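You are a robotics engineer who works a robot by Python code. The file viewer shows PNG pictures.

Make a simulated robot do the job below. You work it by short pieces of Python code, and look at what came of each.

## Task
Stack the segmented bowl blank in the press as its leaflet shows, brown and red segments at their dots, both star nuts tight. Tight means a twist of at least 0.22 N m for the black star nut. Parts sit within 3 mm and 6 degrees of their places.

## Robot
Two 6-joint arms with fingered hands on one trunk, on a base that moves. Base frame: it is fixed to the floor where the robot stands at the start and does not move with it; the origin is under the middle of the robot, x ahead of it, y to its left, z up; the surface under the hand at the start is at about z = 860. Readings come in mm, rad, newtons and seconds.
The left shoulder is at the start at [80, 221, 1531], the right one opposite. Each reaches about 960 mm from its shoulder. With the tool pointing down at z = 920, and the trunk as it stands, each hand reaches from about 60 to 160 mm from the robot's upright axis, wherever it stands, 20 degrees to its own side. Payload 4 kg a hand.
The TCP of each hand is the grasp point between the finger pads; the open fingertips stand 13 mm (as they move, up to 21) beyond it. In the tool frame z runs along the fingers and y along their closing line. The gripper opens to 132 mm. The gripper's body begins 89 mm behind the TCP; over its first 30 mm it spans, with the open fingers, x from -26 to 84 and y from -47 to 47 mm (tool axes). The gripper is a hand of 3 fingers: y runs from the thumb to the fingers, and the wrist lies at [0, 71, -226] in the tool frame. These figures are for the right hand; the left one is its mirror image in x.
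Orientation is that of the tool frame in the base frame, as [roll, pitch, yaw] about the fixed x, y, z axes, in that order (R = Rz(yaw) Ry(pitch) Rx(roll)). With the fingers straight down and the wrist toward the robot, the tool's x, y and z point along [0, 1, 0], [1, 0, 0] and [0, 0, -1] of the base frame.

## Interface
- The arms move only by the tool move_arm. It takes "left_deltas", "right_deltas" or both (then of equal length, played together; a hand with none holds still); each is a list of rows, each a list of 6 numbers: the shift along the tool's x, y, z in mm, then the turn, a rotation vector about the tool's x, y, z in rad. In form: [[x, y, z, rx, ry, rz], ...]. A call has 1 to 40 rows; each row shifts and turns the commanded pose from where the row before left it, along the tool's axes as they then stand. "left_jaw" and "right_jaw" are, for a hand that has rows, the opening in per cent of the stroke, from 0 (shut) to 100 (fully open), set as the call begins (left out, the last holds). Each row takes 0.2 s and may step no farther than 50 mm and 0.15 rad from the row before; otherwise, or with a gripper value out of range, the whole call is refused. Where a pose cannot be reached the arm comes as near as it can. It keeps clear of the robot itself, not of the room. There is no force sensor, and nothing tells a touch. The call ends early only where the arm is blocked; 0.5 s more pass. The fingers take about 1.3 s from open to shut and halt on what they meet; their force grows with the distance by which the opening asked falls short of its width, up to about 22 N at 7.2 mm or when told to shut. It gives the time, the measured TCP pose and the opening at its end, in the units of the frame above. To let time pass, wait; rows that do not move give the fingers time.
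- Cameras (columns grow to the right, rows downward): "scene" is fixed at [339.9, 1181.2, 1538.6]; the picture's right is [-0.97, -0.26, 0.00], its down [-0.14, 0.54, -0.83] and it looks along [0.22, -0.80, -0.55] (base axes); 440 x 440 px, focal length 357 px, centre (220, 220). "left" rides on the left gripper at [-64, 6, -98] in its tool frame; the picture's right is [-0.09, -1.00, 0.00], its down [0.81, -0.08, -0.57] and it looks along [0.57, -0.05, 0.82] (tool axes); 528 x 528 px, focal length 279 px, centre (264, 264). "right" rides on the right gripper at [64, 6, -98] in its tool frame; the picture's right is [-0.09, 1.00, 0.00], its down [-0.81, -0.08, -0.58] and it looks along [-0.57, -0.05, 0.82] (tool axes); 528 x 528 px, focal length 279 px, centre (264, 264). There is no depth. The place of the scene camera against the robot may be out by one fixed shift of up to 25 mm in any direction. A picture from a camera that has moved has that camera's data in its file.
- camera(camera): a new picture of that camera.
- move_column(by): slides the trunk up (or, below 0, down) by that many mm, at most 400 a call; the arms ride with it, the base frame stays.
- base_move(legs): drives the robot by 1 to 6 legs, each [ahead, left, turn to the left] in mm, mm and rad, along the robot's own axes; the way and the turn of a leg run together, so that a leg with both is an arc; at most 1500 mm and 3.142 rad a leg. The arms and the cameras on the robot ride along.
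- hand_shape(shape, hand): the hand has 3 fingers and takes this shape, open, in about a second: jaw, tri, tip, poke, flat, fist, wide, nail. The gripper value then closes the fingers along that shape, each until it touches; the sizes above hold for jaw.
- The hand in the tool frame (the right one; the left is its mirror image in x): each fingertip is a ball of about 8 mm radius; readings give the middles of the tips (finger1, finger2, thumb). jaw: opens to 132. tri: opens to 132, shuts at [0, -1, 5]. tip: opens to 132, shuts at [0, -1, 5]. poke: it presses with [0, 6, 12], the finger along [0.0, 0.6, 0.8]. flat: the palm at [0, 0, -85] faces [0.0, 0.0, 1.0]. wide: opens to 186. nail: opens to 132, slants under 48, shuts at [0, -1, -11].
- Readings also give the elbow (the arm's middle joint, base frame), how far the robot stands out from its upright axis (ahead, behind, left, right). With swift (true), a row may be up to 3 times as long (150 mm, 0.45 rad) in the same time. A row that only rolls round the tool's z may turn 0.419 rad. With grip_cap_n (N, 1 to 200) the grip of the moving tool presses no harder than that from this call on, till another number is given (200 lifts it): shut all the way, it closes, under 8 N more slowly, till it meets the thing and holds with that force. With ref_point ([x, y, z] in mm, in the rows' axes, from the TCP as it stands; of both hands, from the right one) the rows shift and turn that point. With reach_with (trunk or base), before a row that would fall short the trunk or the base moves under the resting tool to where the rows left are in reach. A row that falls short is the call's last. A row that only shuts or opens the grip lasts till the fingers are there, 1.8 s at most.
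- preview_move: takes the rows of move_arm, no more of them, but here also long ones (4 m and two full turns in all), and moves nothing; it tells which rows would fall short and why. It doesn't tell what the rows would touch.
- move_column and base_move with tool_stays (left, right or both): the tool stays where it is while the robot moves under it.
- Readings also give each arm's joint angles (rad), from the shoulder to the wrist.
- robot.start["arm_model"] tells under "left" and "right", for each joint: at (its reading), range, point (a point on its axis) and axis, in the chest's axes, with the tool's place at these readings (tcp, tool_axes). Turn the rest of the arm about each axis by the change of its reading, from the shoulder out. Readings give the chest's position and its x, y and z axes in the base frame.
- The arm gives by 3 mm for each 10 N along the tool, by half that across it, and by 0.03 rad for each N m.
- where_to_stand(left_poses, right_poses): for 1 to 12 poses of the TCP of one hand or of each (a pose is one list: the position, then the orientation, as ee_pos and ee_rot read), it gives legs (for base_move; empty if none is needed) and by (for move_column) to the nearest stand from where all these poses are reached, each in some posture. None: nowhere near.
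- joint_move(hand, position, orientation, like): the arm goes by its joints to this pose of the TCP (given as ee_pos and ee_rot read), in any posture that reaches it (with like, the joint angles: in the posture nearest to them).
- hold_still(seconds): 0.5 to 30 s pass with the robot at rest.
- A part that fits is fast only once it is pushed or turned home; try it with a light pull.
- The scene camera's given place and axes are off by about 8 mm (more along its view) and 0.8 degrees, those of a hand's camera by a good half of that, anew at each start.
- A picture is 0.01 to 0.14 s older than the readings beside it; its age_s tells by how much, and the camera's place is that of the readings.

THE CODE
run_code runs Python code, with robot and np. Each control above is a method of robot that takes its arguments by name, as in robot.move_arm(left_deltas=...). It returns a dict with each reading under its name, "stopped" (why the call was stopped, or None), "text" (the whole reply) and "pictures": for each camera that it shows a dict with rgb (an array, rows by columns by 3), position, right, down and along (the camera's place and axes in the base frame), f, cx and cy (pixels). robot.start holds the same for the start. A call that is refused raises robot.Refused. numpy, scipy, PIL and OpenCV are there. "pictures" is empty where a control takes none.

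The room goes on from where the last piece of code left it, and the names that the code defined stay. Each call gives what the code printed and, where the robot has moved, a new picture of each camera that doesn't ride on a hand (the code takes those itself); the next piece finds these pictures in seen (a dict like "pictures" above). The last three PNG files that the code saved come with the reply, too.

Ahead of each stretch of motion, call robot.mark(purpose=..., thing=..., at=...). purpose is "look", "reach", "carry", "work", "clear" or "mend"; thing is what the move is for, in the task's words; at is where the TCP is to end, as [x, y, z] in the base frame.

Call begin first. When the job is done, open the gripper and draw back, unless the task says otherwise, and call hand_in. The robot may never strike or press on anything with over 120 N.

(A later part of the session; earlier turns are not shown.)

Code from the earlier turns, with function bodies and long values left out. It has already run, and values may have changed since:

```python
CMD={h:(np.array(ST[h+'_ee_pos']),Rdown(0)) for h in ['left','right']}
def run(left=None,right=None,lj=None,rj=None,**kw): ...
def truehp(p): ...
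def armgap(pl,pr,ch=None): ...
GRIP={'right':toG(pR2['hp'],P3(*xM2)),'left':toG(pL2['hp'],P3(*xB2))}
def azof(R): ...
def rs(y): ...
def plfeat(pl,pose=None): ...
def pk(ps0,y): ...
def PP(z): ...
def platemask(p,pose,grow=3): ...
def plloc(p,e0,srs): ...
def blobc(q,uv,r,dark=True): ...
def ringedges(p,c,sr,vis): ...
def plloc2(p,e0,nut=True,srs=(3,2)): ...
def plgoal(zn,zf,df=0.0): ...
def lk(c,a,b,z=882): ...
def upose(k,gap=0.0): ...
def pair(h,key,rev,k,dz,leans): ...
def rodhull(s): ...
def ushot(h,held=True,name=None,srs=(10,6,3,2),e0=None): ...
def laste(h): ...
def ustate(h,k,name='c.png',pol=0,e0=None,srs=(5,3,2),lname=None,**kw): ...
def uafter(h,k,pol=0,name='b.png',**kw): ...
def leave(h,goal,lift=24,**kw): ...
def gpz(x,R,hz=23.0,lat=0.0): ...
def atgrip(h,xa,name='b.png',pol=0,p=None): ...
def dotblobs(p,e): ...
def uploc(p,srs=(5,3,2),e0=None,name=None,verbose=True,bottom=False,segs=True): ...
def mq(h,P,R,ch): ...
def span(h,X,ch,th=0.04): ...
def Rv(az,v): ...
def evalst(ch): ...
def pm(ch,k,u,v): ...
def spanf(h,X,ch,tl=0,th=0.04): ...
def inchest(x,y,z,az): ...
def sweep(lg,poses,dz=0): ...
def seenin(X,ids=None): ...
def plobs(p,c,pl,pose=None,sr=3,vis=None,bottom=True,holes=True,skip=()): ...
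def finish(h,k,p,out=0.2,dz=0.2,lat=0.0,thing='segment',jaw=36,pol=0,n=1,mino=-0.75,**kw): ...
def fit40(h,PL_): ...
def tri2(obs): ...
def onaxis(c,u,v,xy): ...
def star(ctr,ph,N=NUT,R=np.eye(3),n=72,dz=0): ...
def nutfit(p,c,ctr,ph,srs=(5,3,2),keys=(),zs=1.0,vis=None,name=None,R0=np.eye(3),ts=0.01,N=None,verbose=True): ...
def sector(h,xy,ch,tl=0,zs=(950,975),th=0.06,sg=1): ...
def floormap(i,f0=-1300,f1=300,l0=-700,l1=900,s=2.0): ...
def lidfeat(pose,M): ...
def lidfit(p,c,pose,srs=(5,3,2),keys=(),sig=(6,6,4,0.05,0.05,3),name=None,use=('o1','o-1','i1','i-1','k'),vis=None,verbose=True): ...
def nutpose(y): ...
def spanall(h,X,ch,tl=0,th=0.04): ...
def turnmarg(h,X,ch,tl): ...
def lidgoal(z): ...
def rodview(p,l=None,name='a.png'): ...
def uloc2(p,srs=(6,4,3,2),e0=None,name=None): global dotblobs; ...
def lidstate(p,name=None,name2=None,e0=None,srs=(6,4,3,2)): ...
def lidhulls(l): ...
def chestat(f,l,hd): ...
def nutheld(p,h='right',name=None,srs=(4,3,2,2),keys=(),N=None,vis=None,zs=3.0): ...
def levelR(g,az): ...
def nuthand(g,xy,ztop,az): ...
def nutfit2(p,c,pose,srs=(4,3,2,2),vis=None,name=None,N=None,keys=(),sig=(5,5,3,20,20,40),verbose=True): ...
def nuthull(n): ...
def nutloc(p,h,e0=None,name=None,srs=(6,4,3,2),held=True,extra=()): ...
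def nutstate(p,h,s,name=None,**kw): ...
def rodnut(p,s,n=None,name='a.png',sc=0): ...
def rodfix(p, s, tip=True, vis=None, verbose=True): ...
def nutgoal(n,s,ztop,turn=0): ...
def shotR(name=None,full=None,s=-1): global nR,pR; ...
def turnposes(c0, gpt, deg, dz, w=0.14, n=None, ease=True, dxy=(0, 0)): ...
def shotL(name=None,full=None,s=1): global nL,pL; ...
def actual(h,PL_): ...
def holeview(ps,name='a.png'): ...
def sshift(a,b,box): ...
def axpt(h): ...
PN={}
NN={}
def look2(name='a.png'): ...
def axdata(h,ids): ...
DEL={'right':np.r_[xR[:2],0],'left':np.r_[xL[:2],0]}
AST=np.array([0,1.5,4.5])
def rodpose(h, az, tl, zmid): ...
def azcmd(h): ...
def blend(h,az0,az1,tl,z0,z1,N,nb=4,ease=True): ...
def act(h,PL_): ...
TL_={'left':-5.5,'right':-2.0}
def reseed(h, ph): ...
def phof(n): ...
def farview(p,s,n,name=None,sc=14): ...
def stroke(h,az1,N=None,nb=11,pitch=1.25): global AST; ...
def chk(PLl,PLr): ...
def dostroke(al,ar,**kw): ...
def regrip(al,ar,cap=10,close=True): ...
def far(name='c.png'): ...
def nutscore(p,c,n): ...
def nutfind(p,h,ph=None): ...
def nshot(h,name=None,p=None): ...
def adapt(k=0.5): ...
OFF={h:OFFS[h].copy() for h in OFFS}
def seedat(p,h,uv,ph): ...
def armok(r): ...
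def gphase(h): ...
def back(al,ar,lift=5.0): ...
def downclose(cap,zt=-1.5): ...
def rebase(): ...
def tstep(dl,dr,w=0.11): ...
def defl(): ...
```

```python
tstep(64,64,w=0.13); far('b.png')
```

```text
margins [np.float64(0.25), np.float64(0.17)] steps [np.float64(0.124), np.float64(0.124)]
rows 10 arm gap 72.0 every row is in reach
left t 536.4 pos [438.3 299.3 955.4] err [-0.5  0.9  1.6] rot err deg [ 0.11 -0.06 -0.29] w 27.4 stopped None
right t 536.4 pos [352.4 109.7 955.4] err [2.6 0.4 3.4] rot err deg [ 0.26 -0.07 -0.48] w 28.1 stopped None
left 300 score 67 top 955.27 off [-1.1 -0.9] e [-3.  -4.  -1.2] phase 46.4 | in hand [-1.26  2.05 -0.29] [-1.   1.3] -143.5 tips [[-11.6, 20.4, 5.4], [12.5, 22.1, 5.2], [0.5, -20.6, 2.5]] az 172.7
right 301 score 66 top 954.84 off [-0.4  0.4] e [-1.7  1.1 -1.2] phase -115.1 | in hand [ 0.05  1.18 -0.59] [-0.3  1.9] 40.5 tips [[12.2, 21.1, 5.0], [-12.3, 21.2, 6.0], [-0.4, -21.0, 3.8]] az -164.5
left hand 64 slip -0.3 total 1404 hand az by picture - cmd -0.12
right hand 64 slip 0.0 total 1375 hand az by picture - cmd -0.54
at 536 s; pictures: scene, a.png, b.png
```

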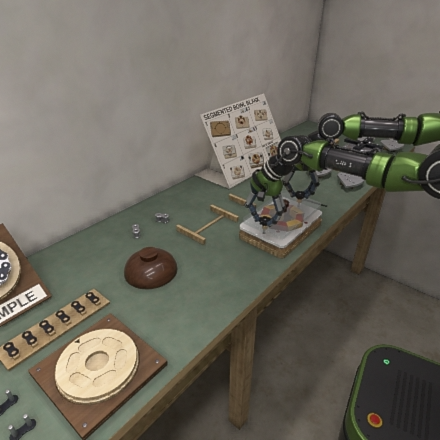

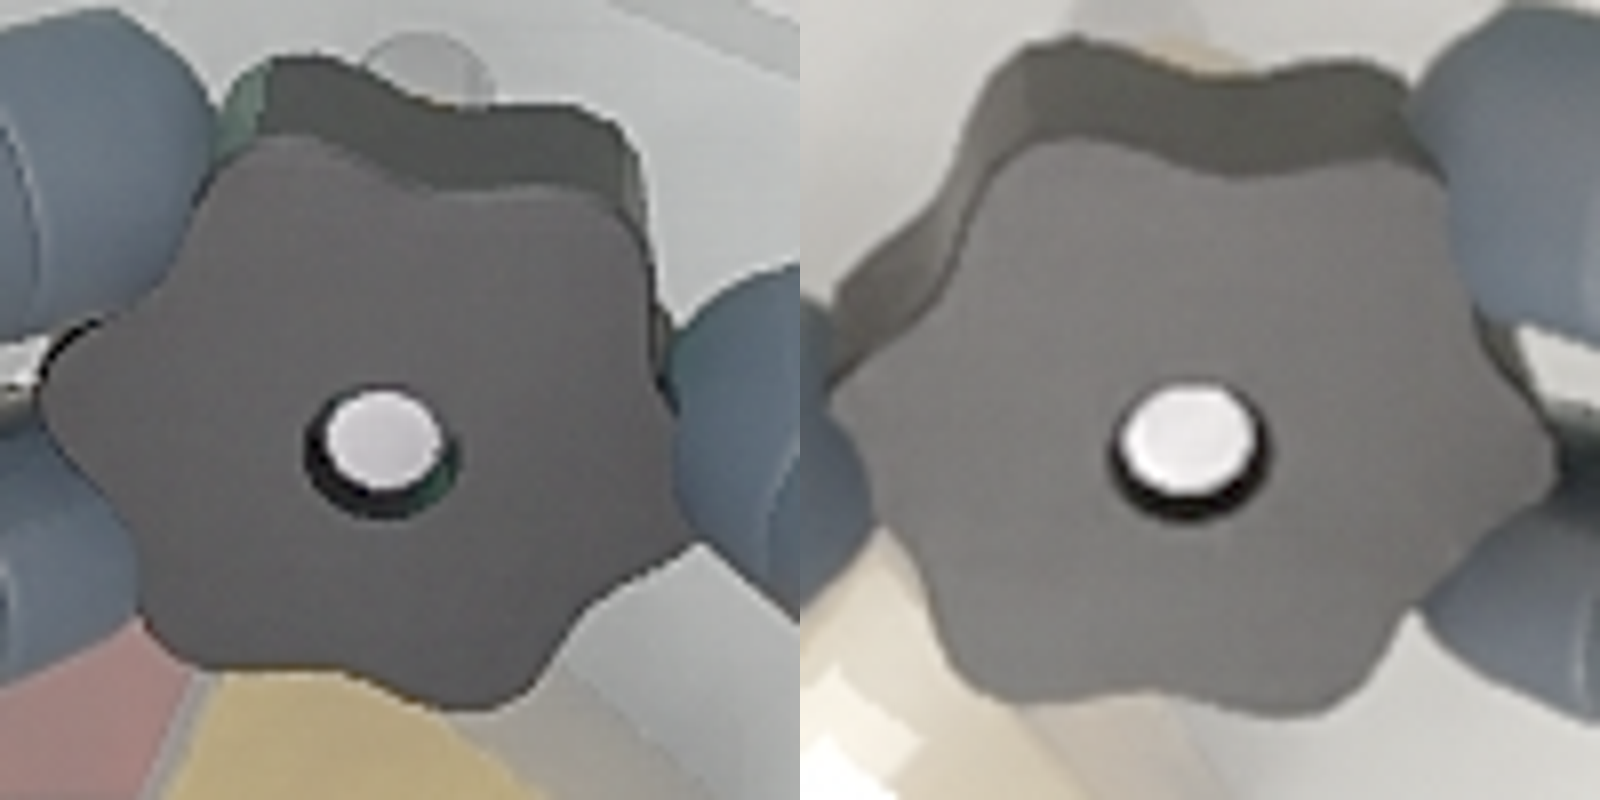

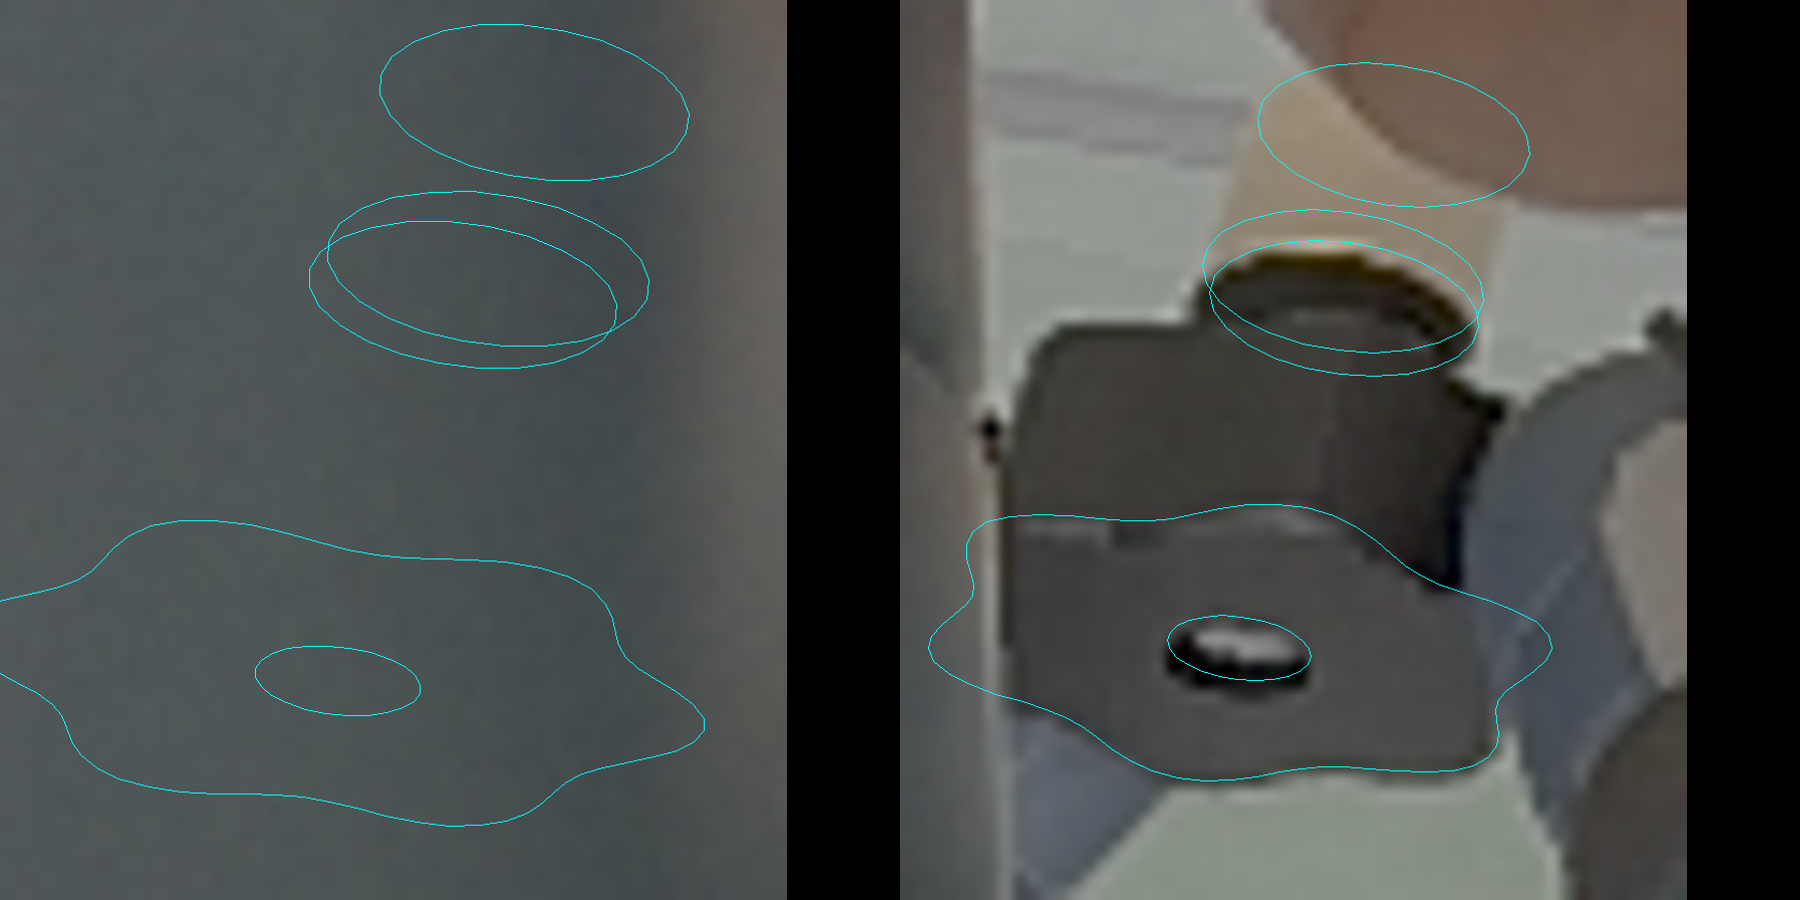

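```python
adapt(0.5)
if back(-73,-50) and downclose(200,zt=-1.6):
    defl(); tstep(40,40,w=0.12)
```

```text
left off [-1.5  0.5] ->OFF [-1.7  0.   1. ]
right off [-1.7 -1.3] ->OFF [0.6 0.4 1.2]
left z 950.3 -> 953.1
right z 948.8 -> 951.9
margins [np.float64(0.08), np.float64(0.17)] steps [np.float64(0.142), np.float64(0.142)]
rows 16 arm gap 65.0 every row is in reach
left t 541.7 pos [436.4 297.8 958.8] err [ 0.3 -0.6  2.2] rot err deg [ 0.04 -0.17 -0.5 ] w 54.3 stopped None
right t 541.7 pos [348.7 110.6 959. ] err [1.8 0.  3.9] rot err deg [ 0.29  0.31 -0.52] w 54.0 stopped None
left 302 score 69 top 955.55 off [-0.4  0.9] e [ 1.   0.2 -0.4] phase 46.1 | in hand [-4.23 -0.37  3.08] [1.  1.1] -29.6 tips [[-11.9, 36.3, 5.6], [11.7, 34.6, 5.0], [-0.5, -35.8, 3.7]] az -73.5
right 303 score 70 top 955.08 off [-0.7 -0.2] e [ 0.2  1.2 -0. ] phase -115.5 | in hand [-0.4  -1.45  2.09] [-0.5  1.7] 154.9 tips [[11.5, 34.9, 5.4], [-11.7, 35.2, 4.6], [0.0, -36.4, 4.0]] az -50.6
left axis in tool [-1.5  0.3  9.1] move [-1.4  0.5 -4.7]
right axis in tool [-0.6 -0.   8.1] move [-1.2  0.6 -3.7]
left t 542.6 pos [435.4 296.8 954. ] err [ 0.8 -2.1  2.1] rot err deg [ 0.04 -0.17 -0.38] w 54.3 stopped None
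right t 542.6 pos [349.  111.8 955. ] err [3.3 0.6 3.6] rot err deg [ 0.29  0.31 -0.52] w 54.0 stopped None
left 304 score 68 top 955.43 off [-0.3  0.9] e [ 2.4  0.2 -0.2] phase 46.2 | in hand [-3.63  0.28 -1.48] [0.9 1.2] -29.6 tips [[-11.9, 36.3, 5.6], [11.7, 34.6, 5.0], [-0.5, -35.8, 3.7]] az -73.3
right 305 score 72 top 955.17 off [-0.6 -0.1] e [ 2.   0.9 -1.3] phase -115.4 | in hand [-0.35  0.56 -1.59] [-0.5  1.9] 154.9 tips [[11.5, 34.9, 5.4], [-11.7, 35.2, 4.6], [0.0, -36.4, 4.0]] az -50.5
left t 544.8 pos [435.3 297.3 954.5] err [ 0.7 -1.6  2.6] rot err deg [ 0.04 -0.17 -0.5 ] w 30.8 stopped None
right t 544.8 pos [346.1 111.7 954.3] err [0.4 0.5 2.9] rot err deg [ 0.12  0.33 -0.52] w 29.2 stopped None
left 306 score 66 top 955.4 off [-0.3  0.9] e [ 2.5  0.9 -0.7] phase 46.1 | in hand [-3.52  0.7  -1.98] [0.9 1.1] -29.6 tips [[-12.0, 20.5, 4.8], [11.8, 19.8, 5.0], [-0.2, -24.5, 3.0]] az -73.5
right 307 score 68 top 955.01 off [-0.6 -0.4] e [ 1.8 -0.5  0.5] phase -117.3 | in hand [ 0.4   1.22 -2.41] [-0.6  1.5] 156.8 tips [[12.2, 20.8, 5.3], [-11.7, 20.7, 5.7], [0.3, -22.5, 3.5]] az -50.5
{'left': -0.44, 'right': -0.55}
margins [np.float64(0.1), np.float64(0.23)] steps [np.float64(0.116), np.float64(0.116)]
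rows 7 arm gap 65.0 every row is in reach
left t 546.8 pos [437.2 296.4 954.9] err [ 1.6 -1.9  3.1] rot err deg [-0.09  0.1   0.14] w 29.2 stopped None
right t 546.8 pos [348.1 112.5 953.6] err [0.6 0.5 2.3] rot err deg [ 0.31  0.29 -0.29] w 29.3 stopped None
left 308 score 71 top 955.19 off [-0.3  0.9] e [ 2.9 -1.8 -0.8] phase 19.5 | in hand [-5.65 -0.07 -1.31] [0.5 0.8] -42.4 tips [[-12.0, 20.6, 4.8], [11.8, 17.3, 4.2], [0.5, -22.1, 2.9]] az -112.9
right 309 score 68 top 954.71 off [-0.9 -0.1] e [-0.4  0.6 -1.1] phase -156.0 | in hand [ 0.14  1.34 -2.23] [-0.9  1.5] 155.7 tips [[12.2, 20.8, 5.3], [-11.7, 20.7, 5.7], [0.3, -22.5, 3.5]] az -90.3
left hand 40 slip 12.9 total 1431 hand az by picture - cmd 0.11
right hand 40 slip 1.1 total 1414 hand az by picture - cmd -0.36
at 547 s; pictures: scene, b.png, a.png
```

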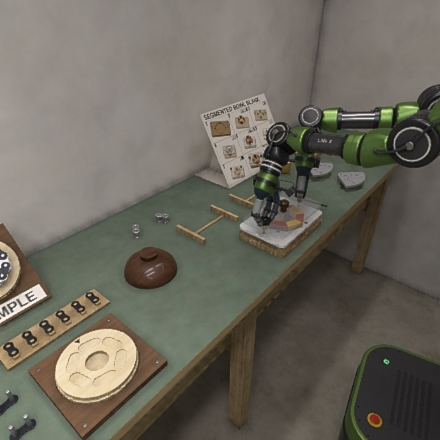

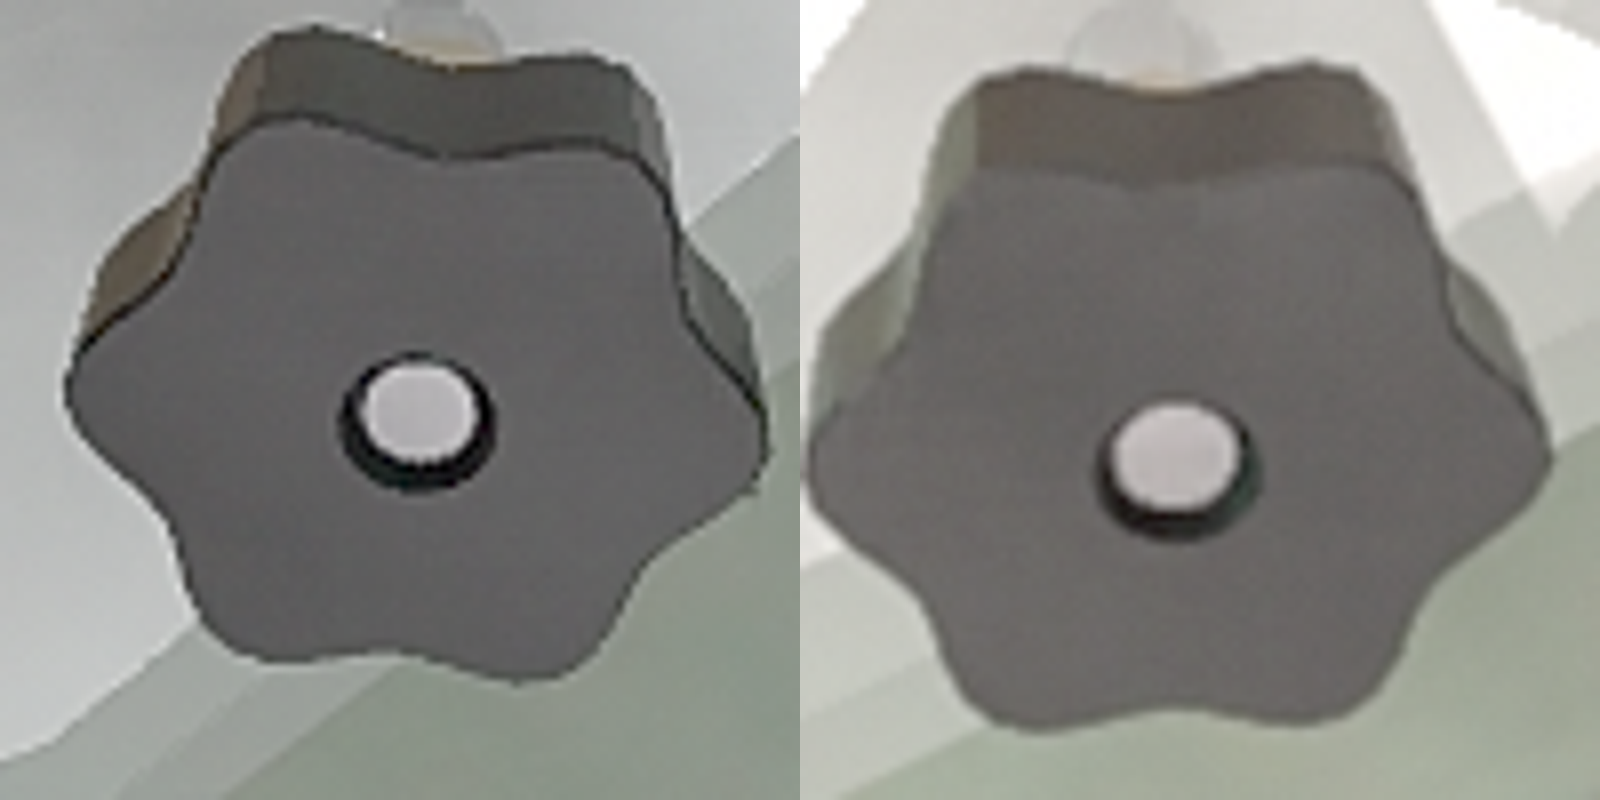

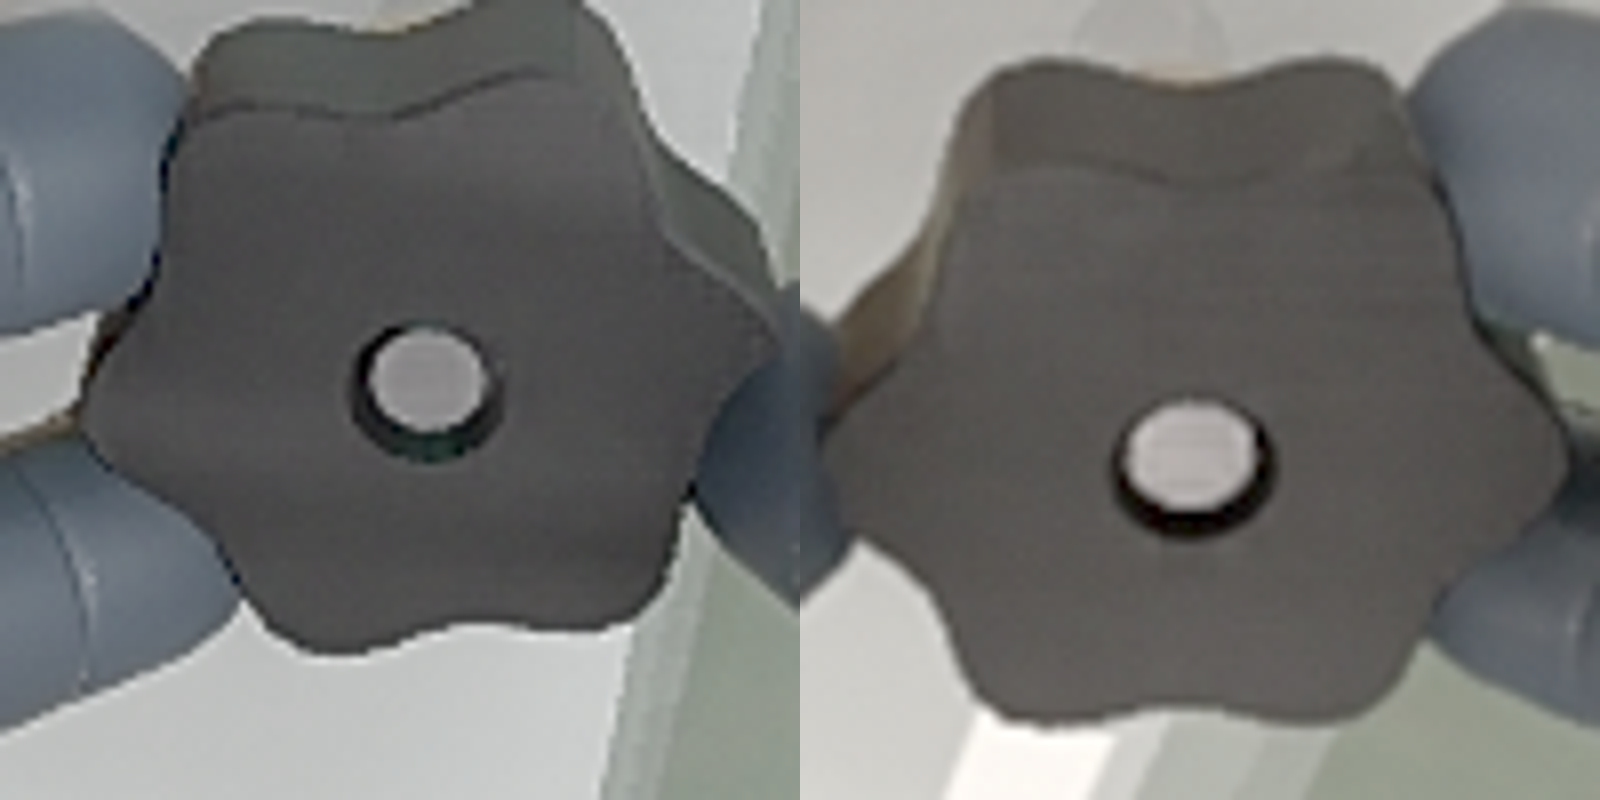

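```python
tstep(12,35,w=0.12)
```

```text
margins [np.float64(0.51), np.float64(0.53)] steps [np.float64(0.035), np.float64(0.102)]
rows 7 arm gap 66.0 every row is in reach
left t 548.9 pos [437.6 294.4 954.8] err [ 2.1 -3.3  3.1] rot err deg [-0.08 -0.5   0.45] w 28.8 stopped None
right t 548.9 pos [349.3 111.4 953.7] err [ 0.2 -0.   2.5] rot err deg [ 0.26  0.24 -0.18] w 29.2 stopped None
left 310 score 65 top 955.17 off [-0.5  1. ] e [ 1.8 -1.7 -0.3] phase 13.3 | in hand [-6.76 -0.19 -1.64] [1.  0.3] -47.8 tips [[-12.0, 20.6, 4.8], [12.5, 15.8, 4.5], [0.5, -22.1, 2.9]] az -124.5
right 311 score 67 top 954.61 off [-0.8  0.1] e [-1.8  1.5 -1.4] phase 170.3 | in hand [ 0.17  1.43 -2.03] [-1.  2.] 154.6 tips [[12.2, 20.8, 5.3], [-11.7, 20.7, 5.7], [0.3, -22.5, 3.5]] az -125.2
left hand 12 slip 5.3 total 1438 hand az by picture - cmd 0.53
right hand 35 slip 1.1 total 1447 hand az by picture - cmd -0.18
at 549 s; pictures: scene, a.png
```

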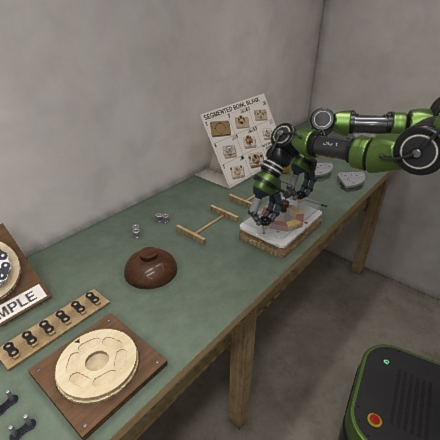

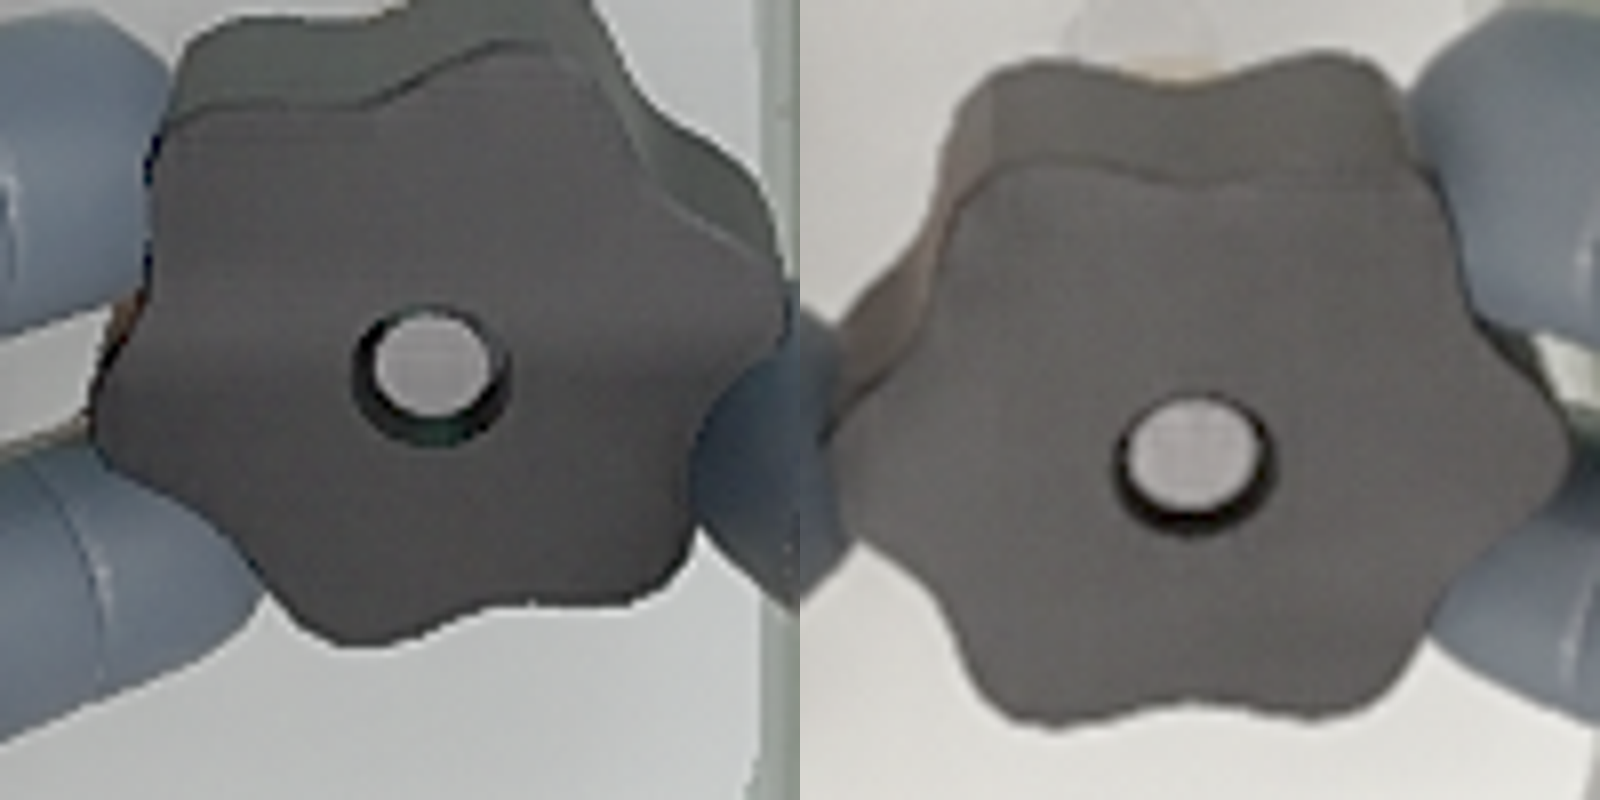

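```python
tstep(12,22,w=0.1)
```

```text
margins [np.float64(0.62), np.float64(0.56)] steps [np.float64(0.052), np.float64(0.096)]
rows 5 arm gap 68.0 every row is in reach
left t 550.2 pos [436.3 294.2 955.4] err [ 1.3 -2.8  3.7] rot err deg [ 0.14 -0.49  0.25] w 28.3 stopped None
right t 550.2 pos [351.7 110.9 954.2] err [1.8 0.3 3.1] rot err deg [ 0.22 -0.02  0.05] w 29.1 stopped None
left 312 score 61 top 955.03 off [-0.4  0.9] e [ 1.5 -2.4 -2.9] phase 6.7 | in hand [-7.45 -0.8  -1.18] [ 0.5 -0.1] -53.5 tips [[-12.0, 20.6, 4.8], [11.8, 15.1, 3.8], [0.1, -23.5, 2.8]] az -136.7
right 313 score 67 top 954.46 off [-0.3  0.5] e [-0.8  1.2 -1. ] phase 153.4 | in hand [-1.21  1.83 -2.03] [-0.5  2. ] 149.5 tips [[12.2, 20.8, 5.3], [-12.1, 22.5, 4.6], [0.3, -22.5, 3.5]] az -147.0
left hand 12 slip 5.7 total 1444 hand az by picture - cmd 0.27
right hand 22 slip 5.1 total 1464 hand az by picture - cmd -0.08
at 550 s; pictures: scene, a.png
```

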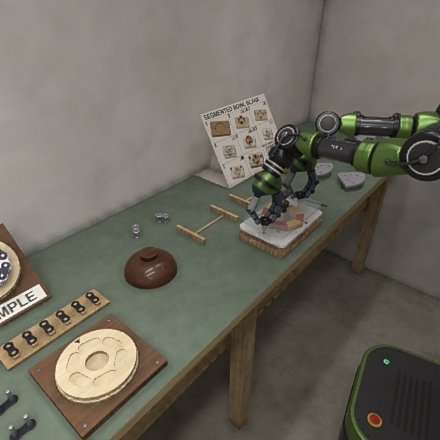

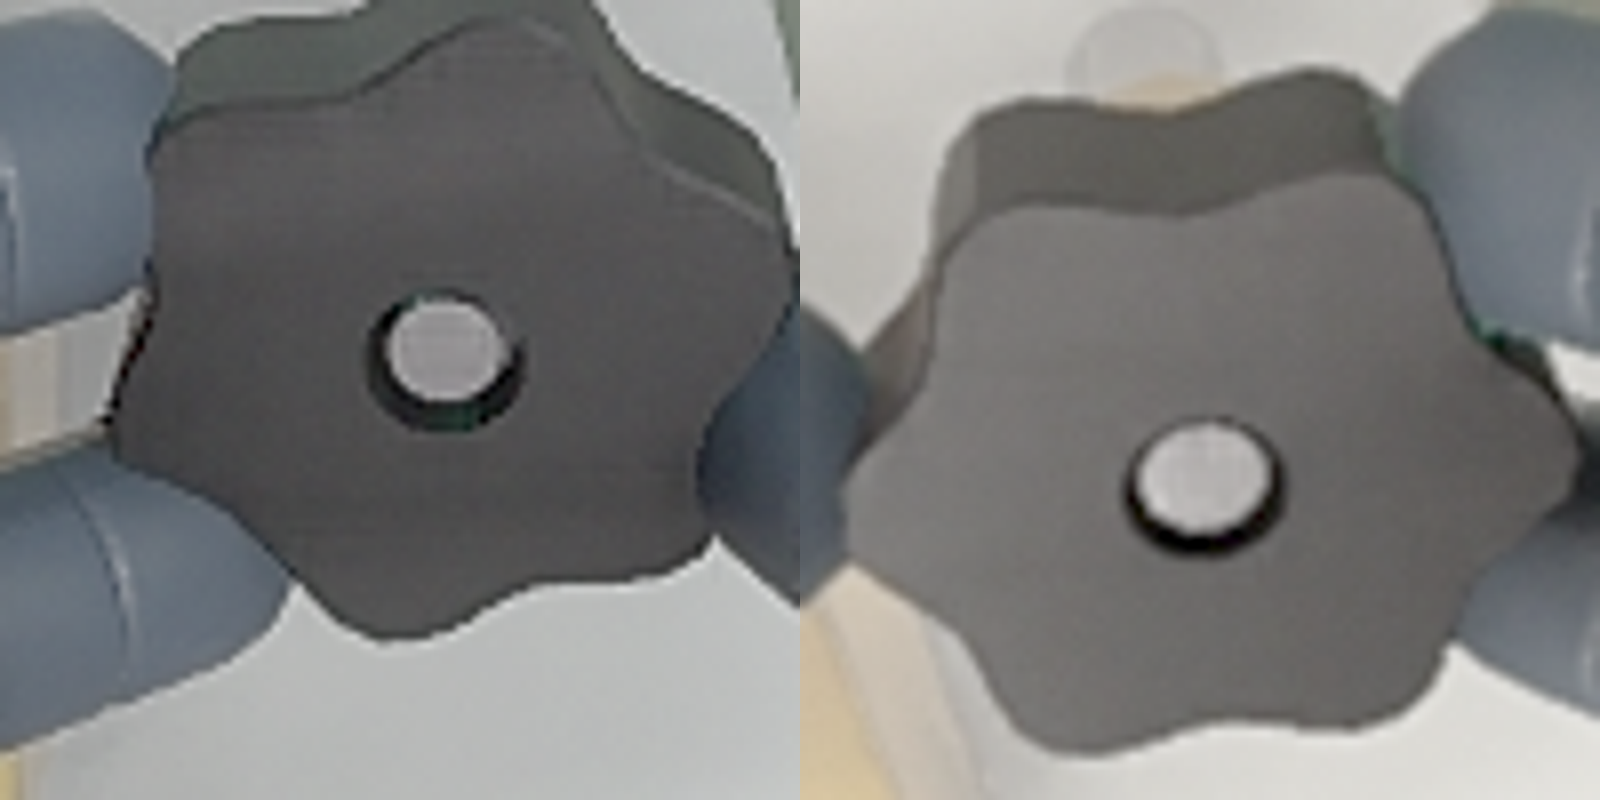

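```python
ph0={h:phof(NN[h]) for h in CMD}
tstep(18,18,w=0.08); print({h:round(float((ph0[h]-phof(NN[h])+30)%60-30),1) for h in CMD})
```

```text
margins [np.float64(0.74), np.float64(0.14)] steps [np.float64(0.079), np.float64(0.079)]
rows 5 arm gap 69.0 every row is in reach
left t 551.6 pos [436.8 291.  954.4] err [ 3.  -5.1  2.8] rot err deg [ 0.11 -0.64  0.37] w 27.6 stopped None
right t 551.6 pos [352.1 105.3 953.6] err [ 2.1 -4.2  2.6] rot err deg [-0.04  0.15  0.11] w 27.2 stopped None
left 314 score 65 top 955.29 off [-0.4  0.5] e [-0.4 -2.9 -0.9] phase -4.3 | in hand [-8.82 -1.31 -1.29] [ 0.3 -0.3] -60.2 tips [[-12.0, 20.6, 4.8], [12.1, 13.5, 4.0], [0.1, -23.5, 2.8]] az -154.5
right 315 score 72 top 954.54 off [-0.7  0.5] e [-0.9  1.2 -0.7] phase 152.7 | in hand [-5.05  1.18 -2.18] [-0.   2.3] 132.4 tips [[11.8, 16.8, 4.5], [-12.5, 22.6, 5.1], [-1.0, -20.1, 3.0]] az -165.0
left hand 18 slip 6.7 total 1455 hand az by picture - cmd 0.53
right hand 18 slip 17.2 total 1465 hand az by picture - cmd 0.05
{'left': 11.1, 'right': 0.7}
at 552 s; pictures: scene, a.png
```

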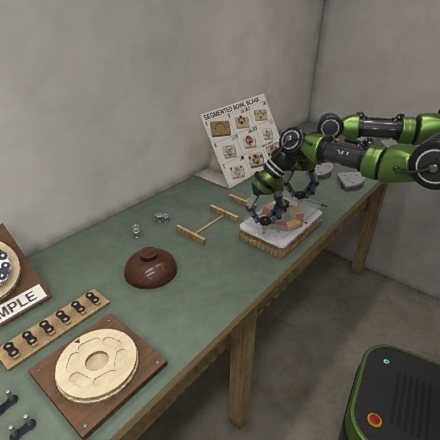

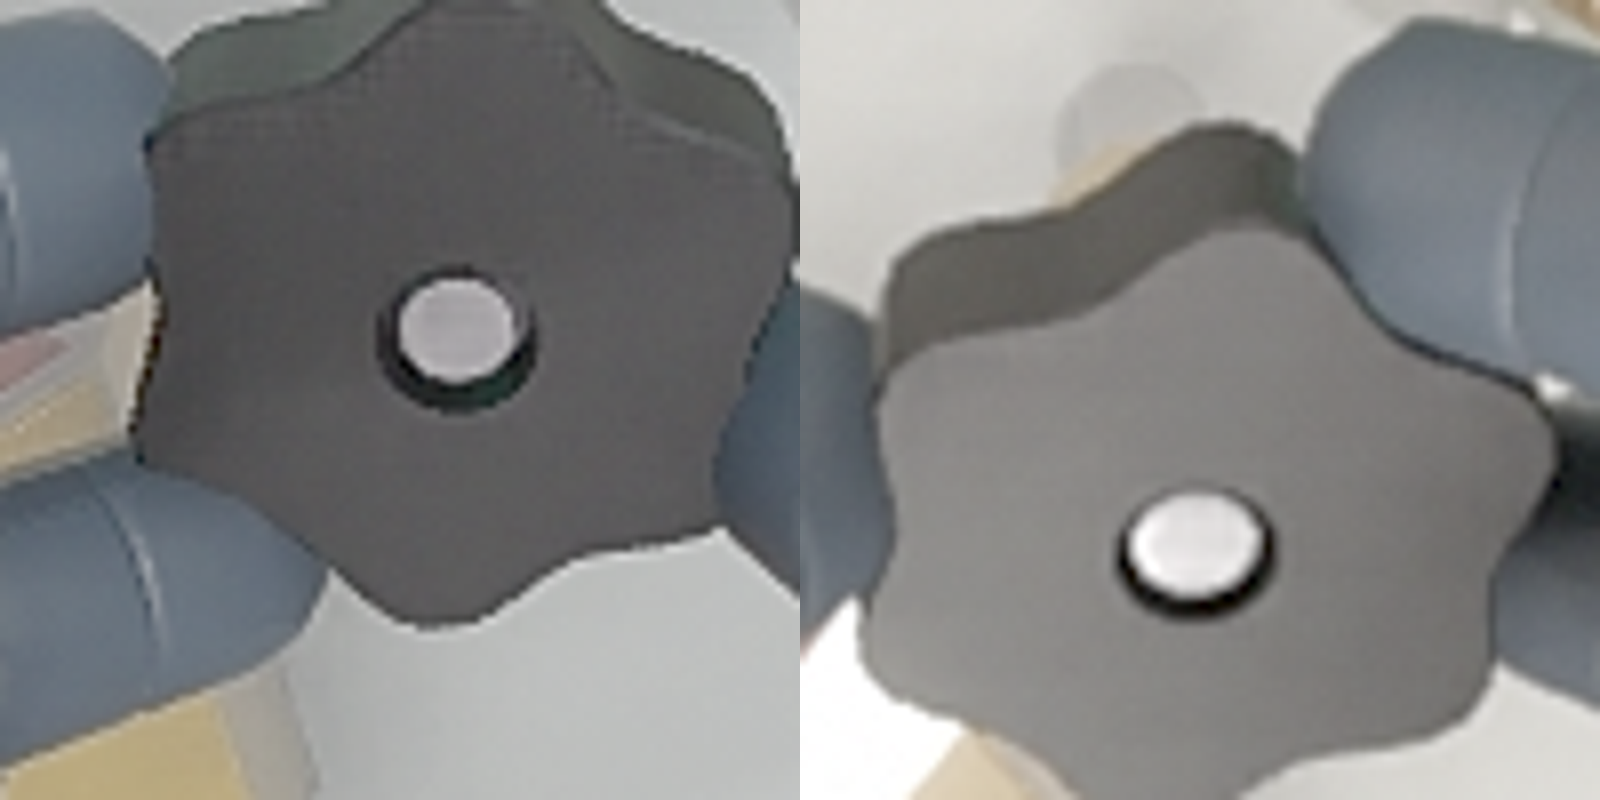

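```python
ph0={h:phof(NN[h]) for h in CMD}; g0=gphase('left')
g=GRIP['left']; PLl=turnposes(CMD['left'],g[0]-6*g[1][:,2]+DEL['left'],-15,0,n=5)
keep=AST; z0=(CMD['right'][0]+OFF['right']+CMD['right'][1]@AST)[2]; AST=np.array([-4.5,1.5,4.5])
a0=azcmd('right'); PLr=[CMD['right']]*2+blend('right',a0,a0+50,TL_['right'],z0+0.3,z0+0.3,7,nb=5); AST=keep
print(OFF,[np.round(a,1) for a,b in PLr],armgap(PLl,PLr).min())
if chk(PLl,PLr):
    robot.mark(purpose='work',thing='black star nuts',at=[float(v) for v in PLl[-1][0]])
    r=run(left=PLl,right=PLr,rj=54/1.32)
    keep=AST; AST=np.array([-4.5,1.5,4.5]); reseed('right',phof(NN['right'])); AST=keep
    look2(); defl(); print('nuts turned',{h:round(float((ph0[h]-phof(NN[h])+30)%60-30),1) for h in CMD})
```

```text
{'right': array([0.56 , 0.433, 1.2  ]), 'left': array([-1.655,  0.034,  1.   ])} [array([350. , 109.5, 951. ]), array([350. , 109.5, 951. ]), array([350.4, 108.9, 951.1]), array([351. , 108.5, 951.1]), array([351.6, 108.3, 951.2]), array([352.1, 108.1, 951.3]), array([352.5, 107.9, 951.3]), array([352.7, 108.6, 951.3]), array([352.7, 108.9, 951.3])] 75.0
margins [np.float64(0.65), np.float64(0.14)] steps [np.float64(0.065), np.float64(0.145)]
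rows 9 arm gap 75.0 every row is in reach
left t 554.7 pos [435.7 290.2 956. ] err [ 3.4 -5.5  4.4] rot err deg [-0.24 -0.62  0.53] w 27.4 stopped None
right t 554.7 pos [353.9 109.2 953.9] err [1.2 0.3 2.6] rot err deg [-0.04  0.27 -0.44] w 53.0 stopped None
left 316 score 64 top 955.29 off [-0.7 -0.2] e [-1.  -3.9 -0.6] phase -15.2 | in hand [-9.33 -1.41 -0.89] [0.6 0.3] -64.2 tips [[-12.0, 20.6, 4.8], [12.1, 13.5, 4.0], [0.3, -24.5, 3.6]] az -169.4
right 317 score 79 top 954.66 off [-1.   0.2] e [-0.6  1.5 -1.4] phase 153.1 | in hand [-5.78 -0.41 -0.29] [-1.1  2. ] -178.5 tips [[12.1, 35.0, 5.2], [-12.4, 35.0, 6.4], [-0.5, -35.7, 3.9]] az -115.4
{'left': 0.63, 'right': -0.47}
nuts turned {'left': 10.9, 'right': -0.4}
at 555 s; pictures: scene, a.png
```

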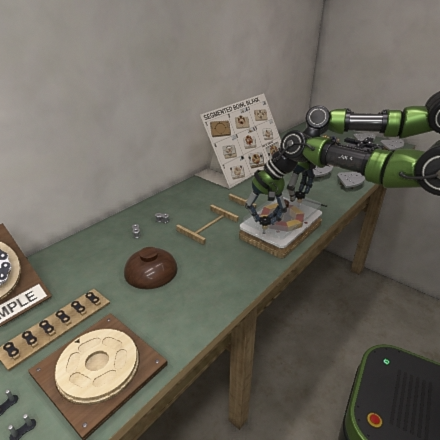

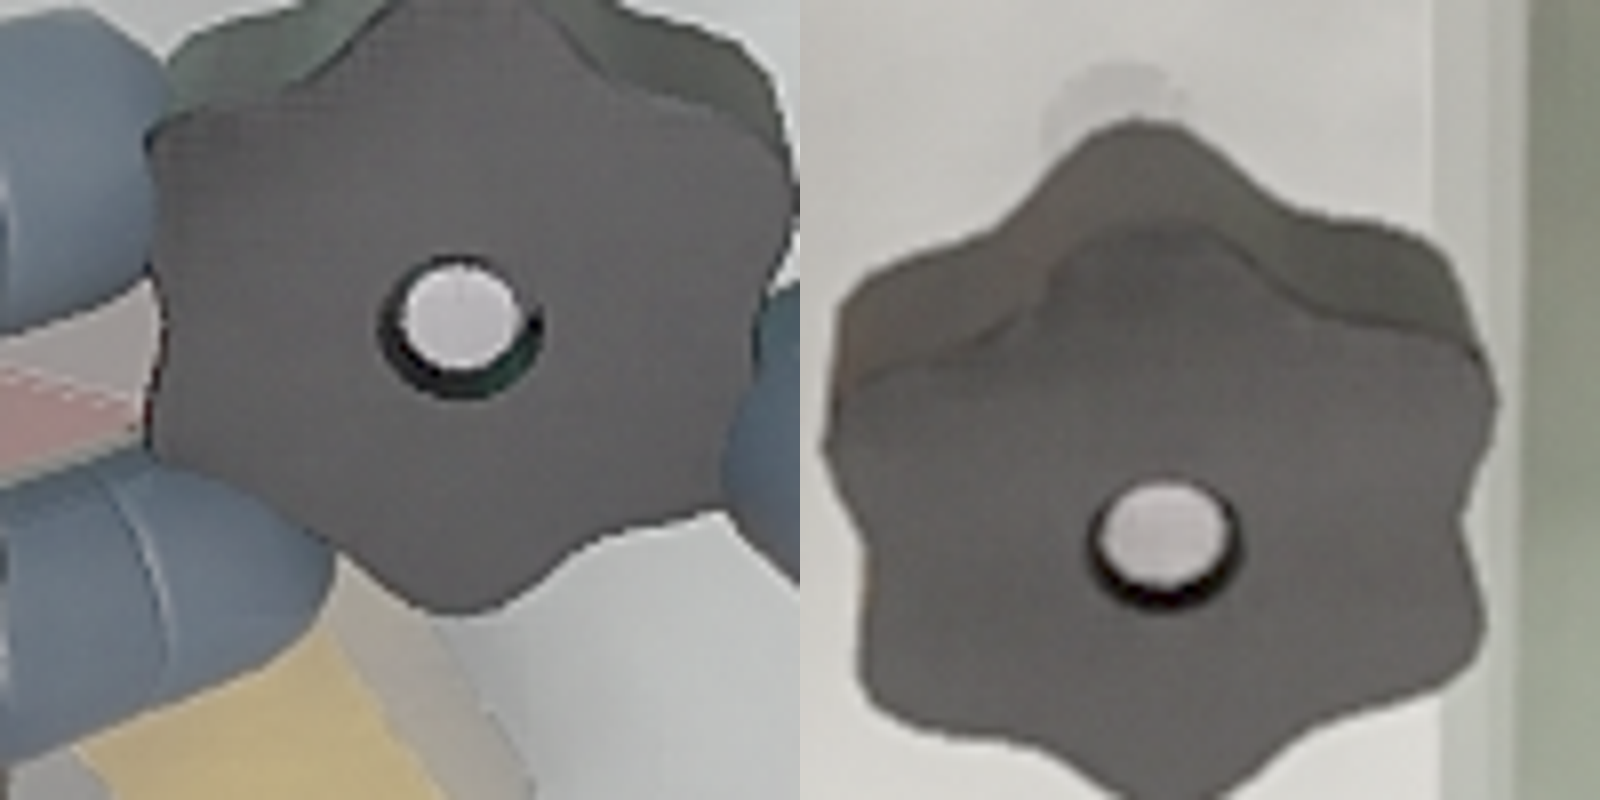

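```python
look2('a.png'); defl()
for h in CMD: print(h, azcmd(h), GRIP[h][0].round(1), gphase(h), phof(NN[h]))
```

```text
left 318 score 63 top 955.27 off [-0.7 -0.2] e [-1.  -3.9 -0.6] phase -15.1 | in hand [-9.31 -1.4  -0.88] [0.7 0.4] -64.2 tips [[-12.0, 20.6, 4.8], [12.1, 13.5, 4.0], [0.3, -24.5, 3.6]] az -169.4
right 319 score 79 top 954.67 off [-1.   0.2] e [-0.7  1.5 -1.4] phase 153.1 | in hand [-5.77 -0.42 -0.29] [-1.1  1.9] -178.5 tips [[12.1, 35.0, 5.2], [-12.4, 35.0, 6.4], [-0.5, -35.7, 3.9]] az -115.4
{'left': 0.64, 'right': -0.47}
left -169.99999999999997 [-9.3 -1.4 -0.9] -64.22808836733822 -15.134922052467635
right -115.0 [-5.8 -0.4 -0.3] -178.51058709846455 153.08067013751287
at 555 s; pictures: a.png
```

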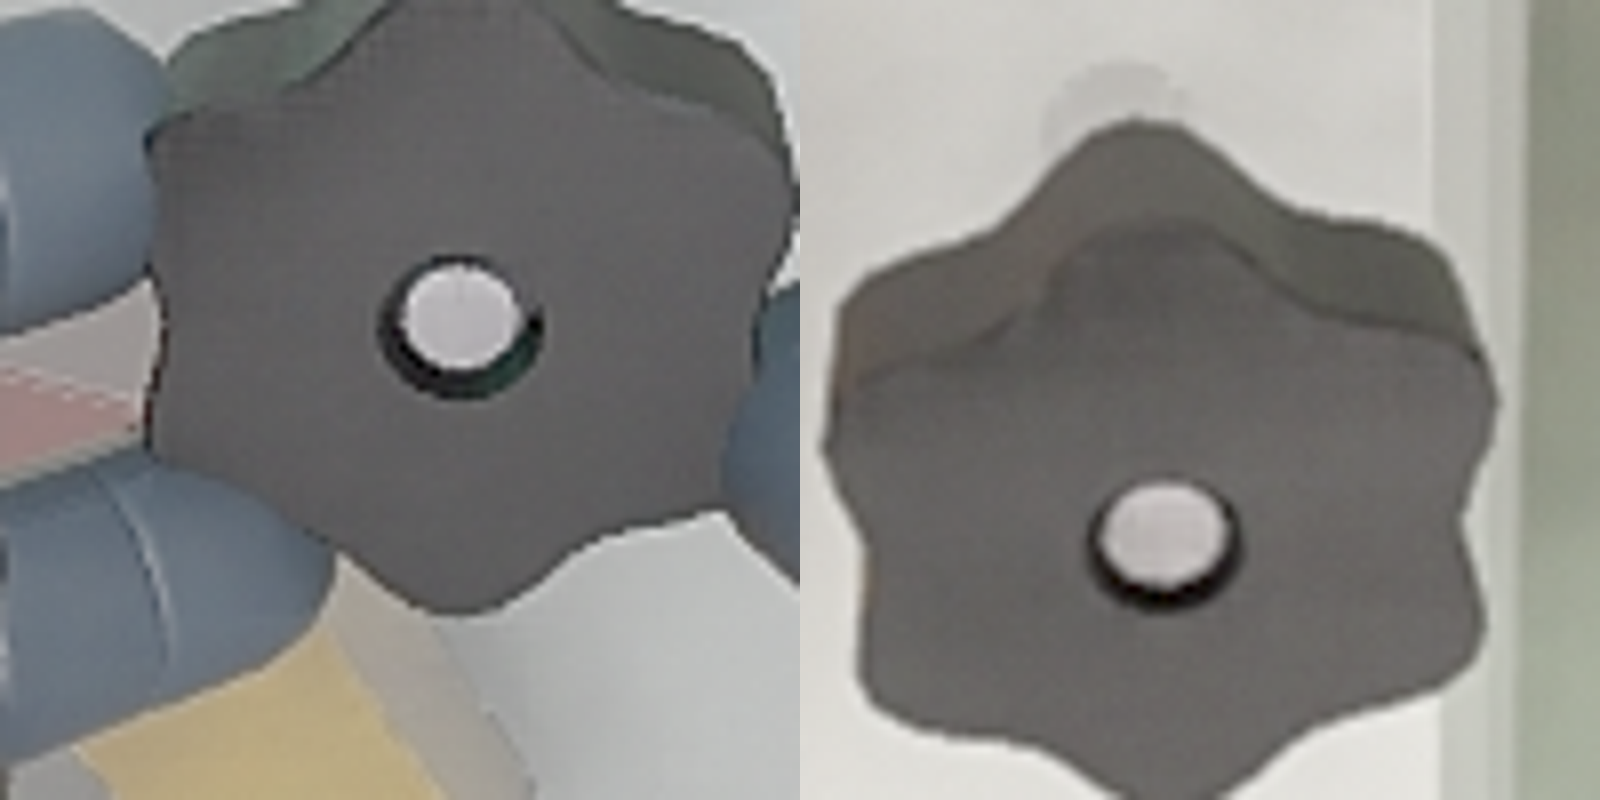

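```python
h='right'; c0=CMD[h]
robot.mark(purpose='work',thing='black star nut',at=[float(v) for v in c0[0]+[0,0,-1.3]])
r=run(right=[(c0[0]+[0,0,-1.3],c0[1])])
GRIP[h]=(GRIP[h][0]-c0[1].T@np.array([0,0,-1.3]),GRIP[h][1])
r=run(right=[CMD[h]],rj=0)
look2('a.png'); defl()
```

```text
right t 555.4 pos [355.  108.6 953.6] err [ 2.3 -0.3  3.6] rot err deg [-0.04  0.27 -0.44] w 53.0 stopped None
right t 557.0 pos [355.1 108.7 953.4] err [ 2.4 -0.2  3.4] rot err deg [-0.04  0.27 -0.44] w 27.1 stopped None
left 320 score 65 top 955.39 off [-0.7 -0.2] e [-0.9 -3.9 -0.6] phase -16.0 | in hand [-9.31 -1.41 -0.88] [0.7 0.5] -63.5 tips [[-12.0, 20.6, 4.8], [12.1, 13.5, 4.0], [0.3, -24.5, 3.6]] az -169.5
right 321 score 75 top 954.38 off [-0.8 -0.1] e [-1.1  0.5 -0.6] phase 153.0 | in hand [-6.03  0.32 -2.2 ] [-0.8  2.3] -178.4 tips [[11.1, 18.2, 5.4], [-12.1, 24.4, 4.9], [0.1, -23.6, 4.4]] az -115.4
{'left': 0.5, 'right': -0.44}
at 557 s; pictures: scene, a.png
```

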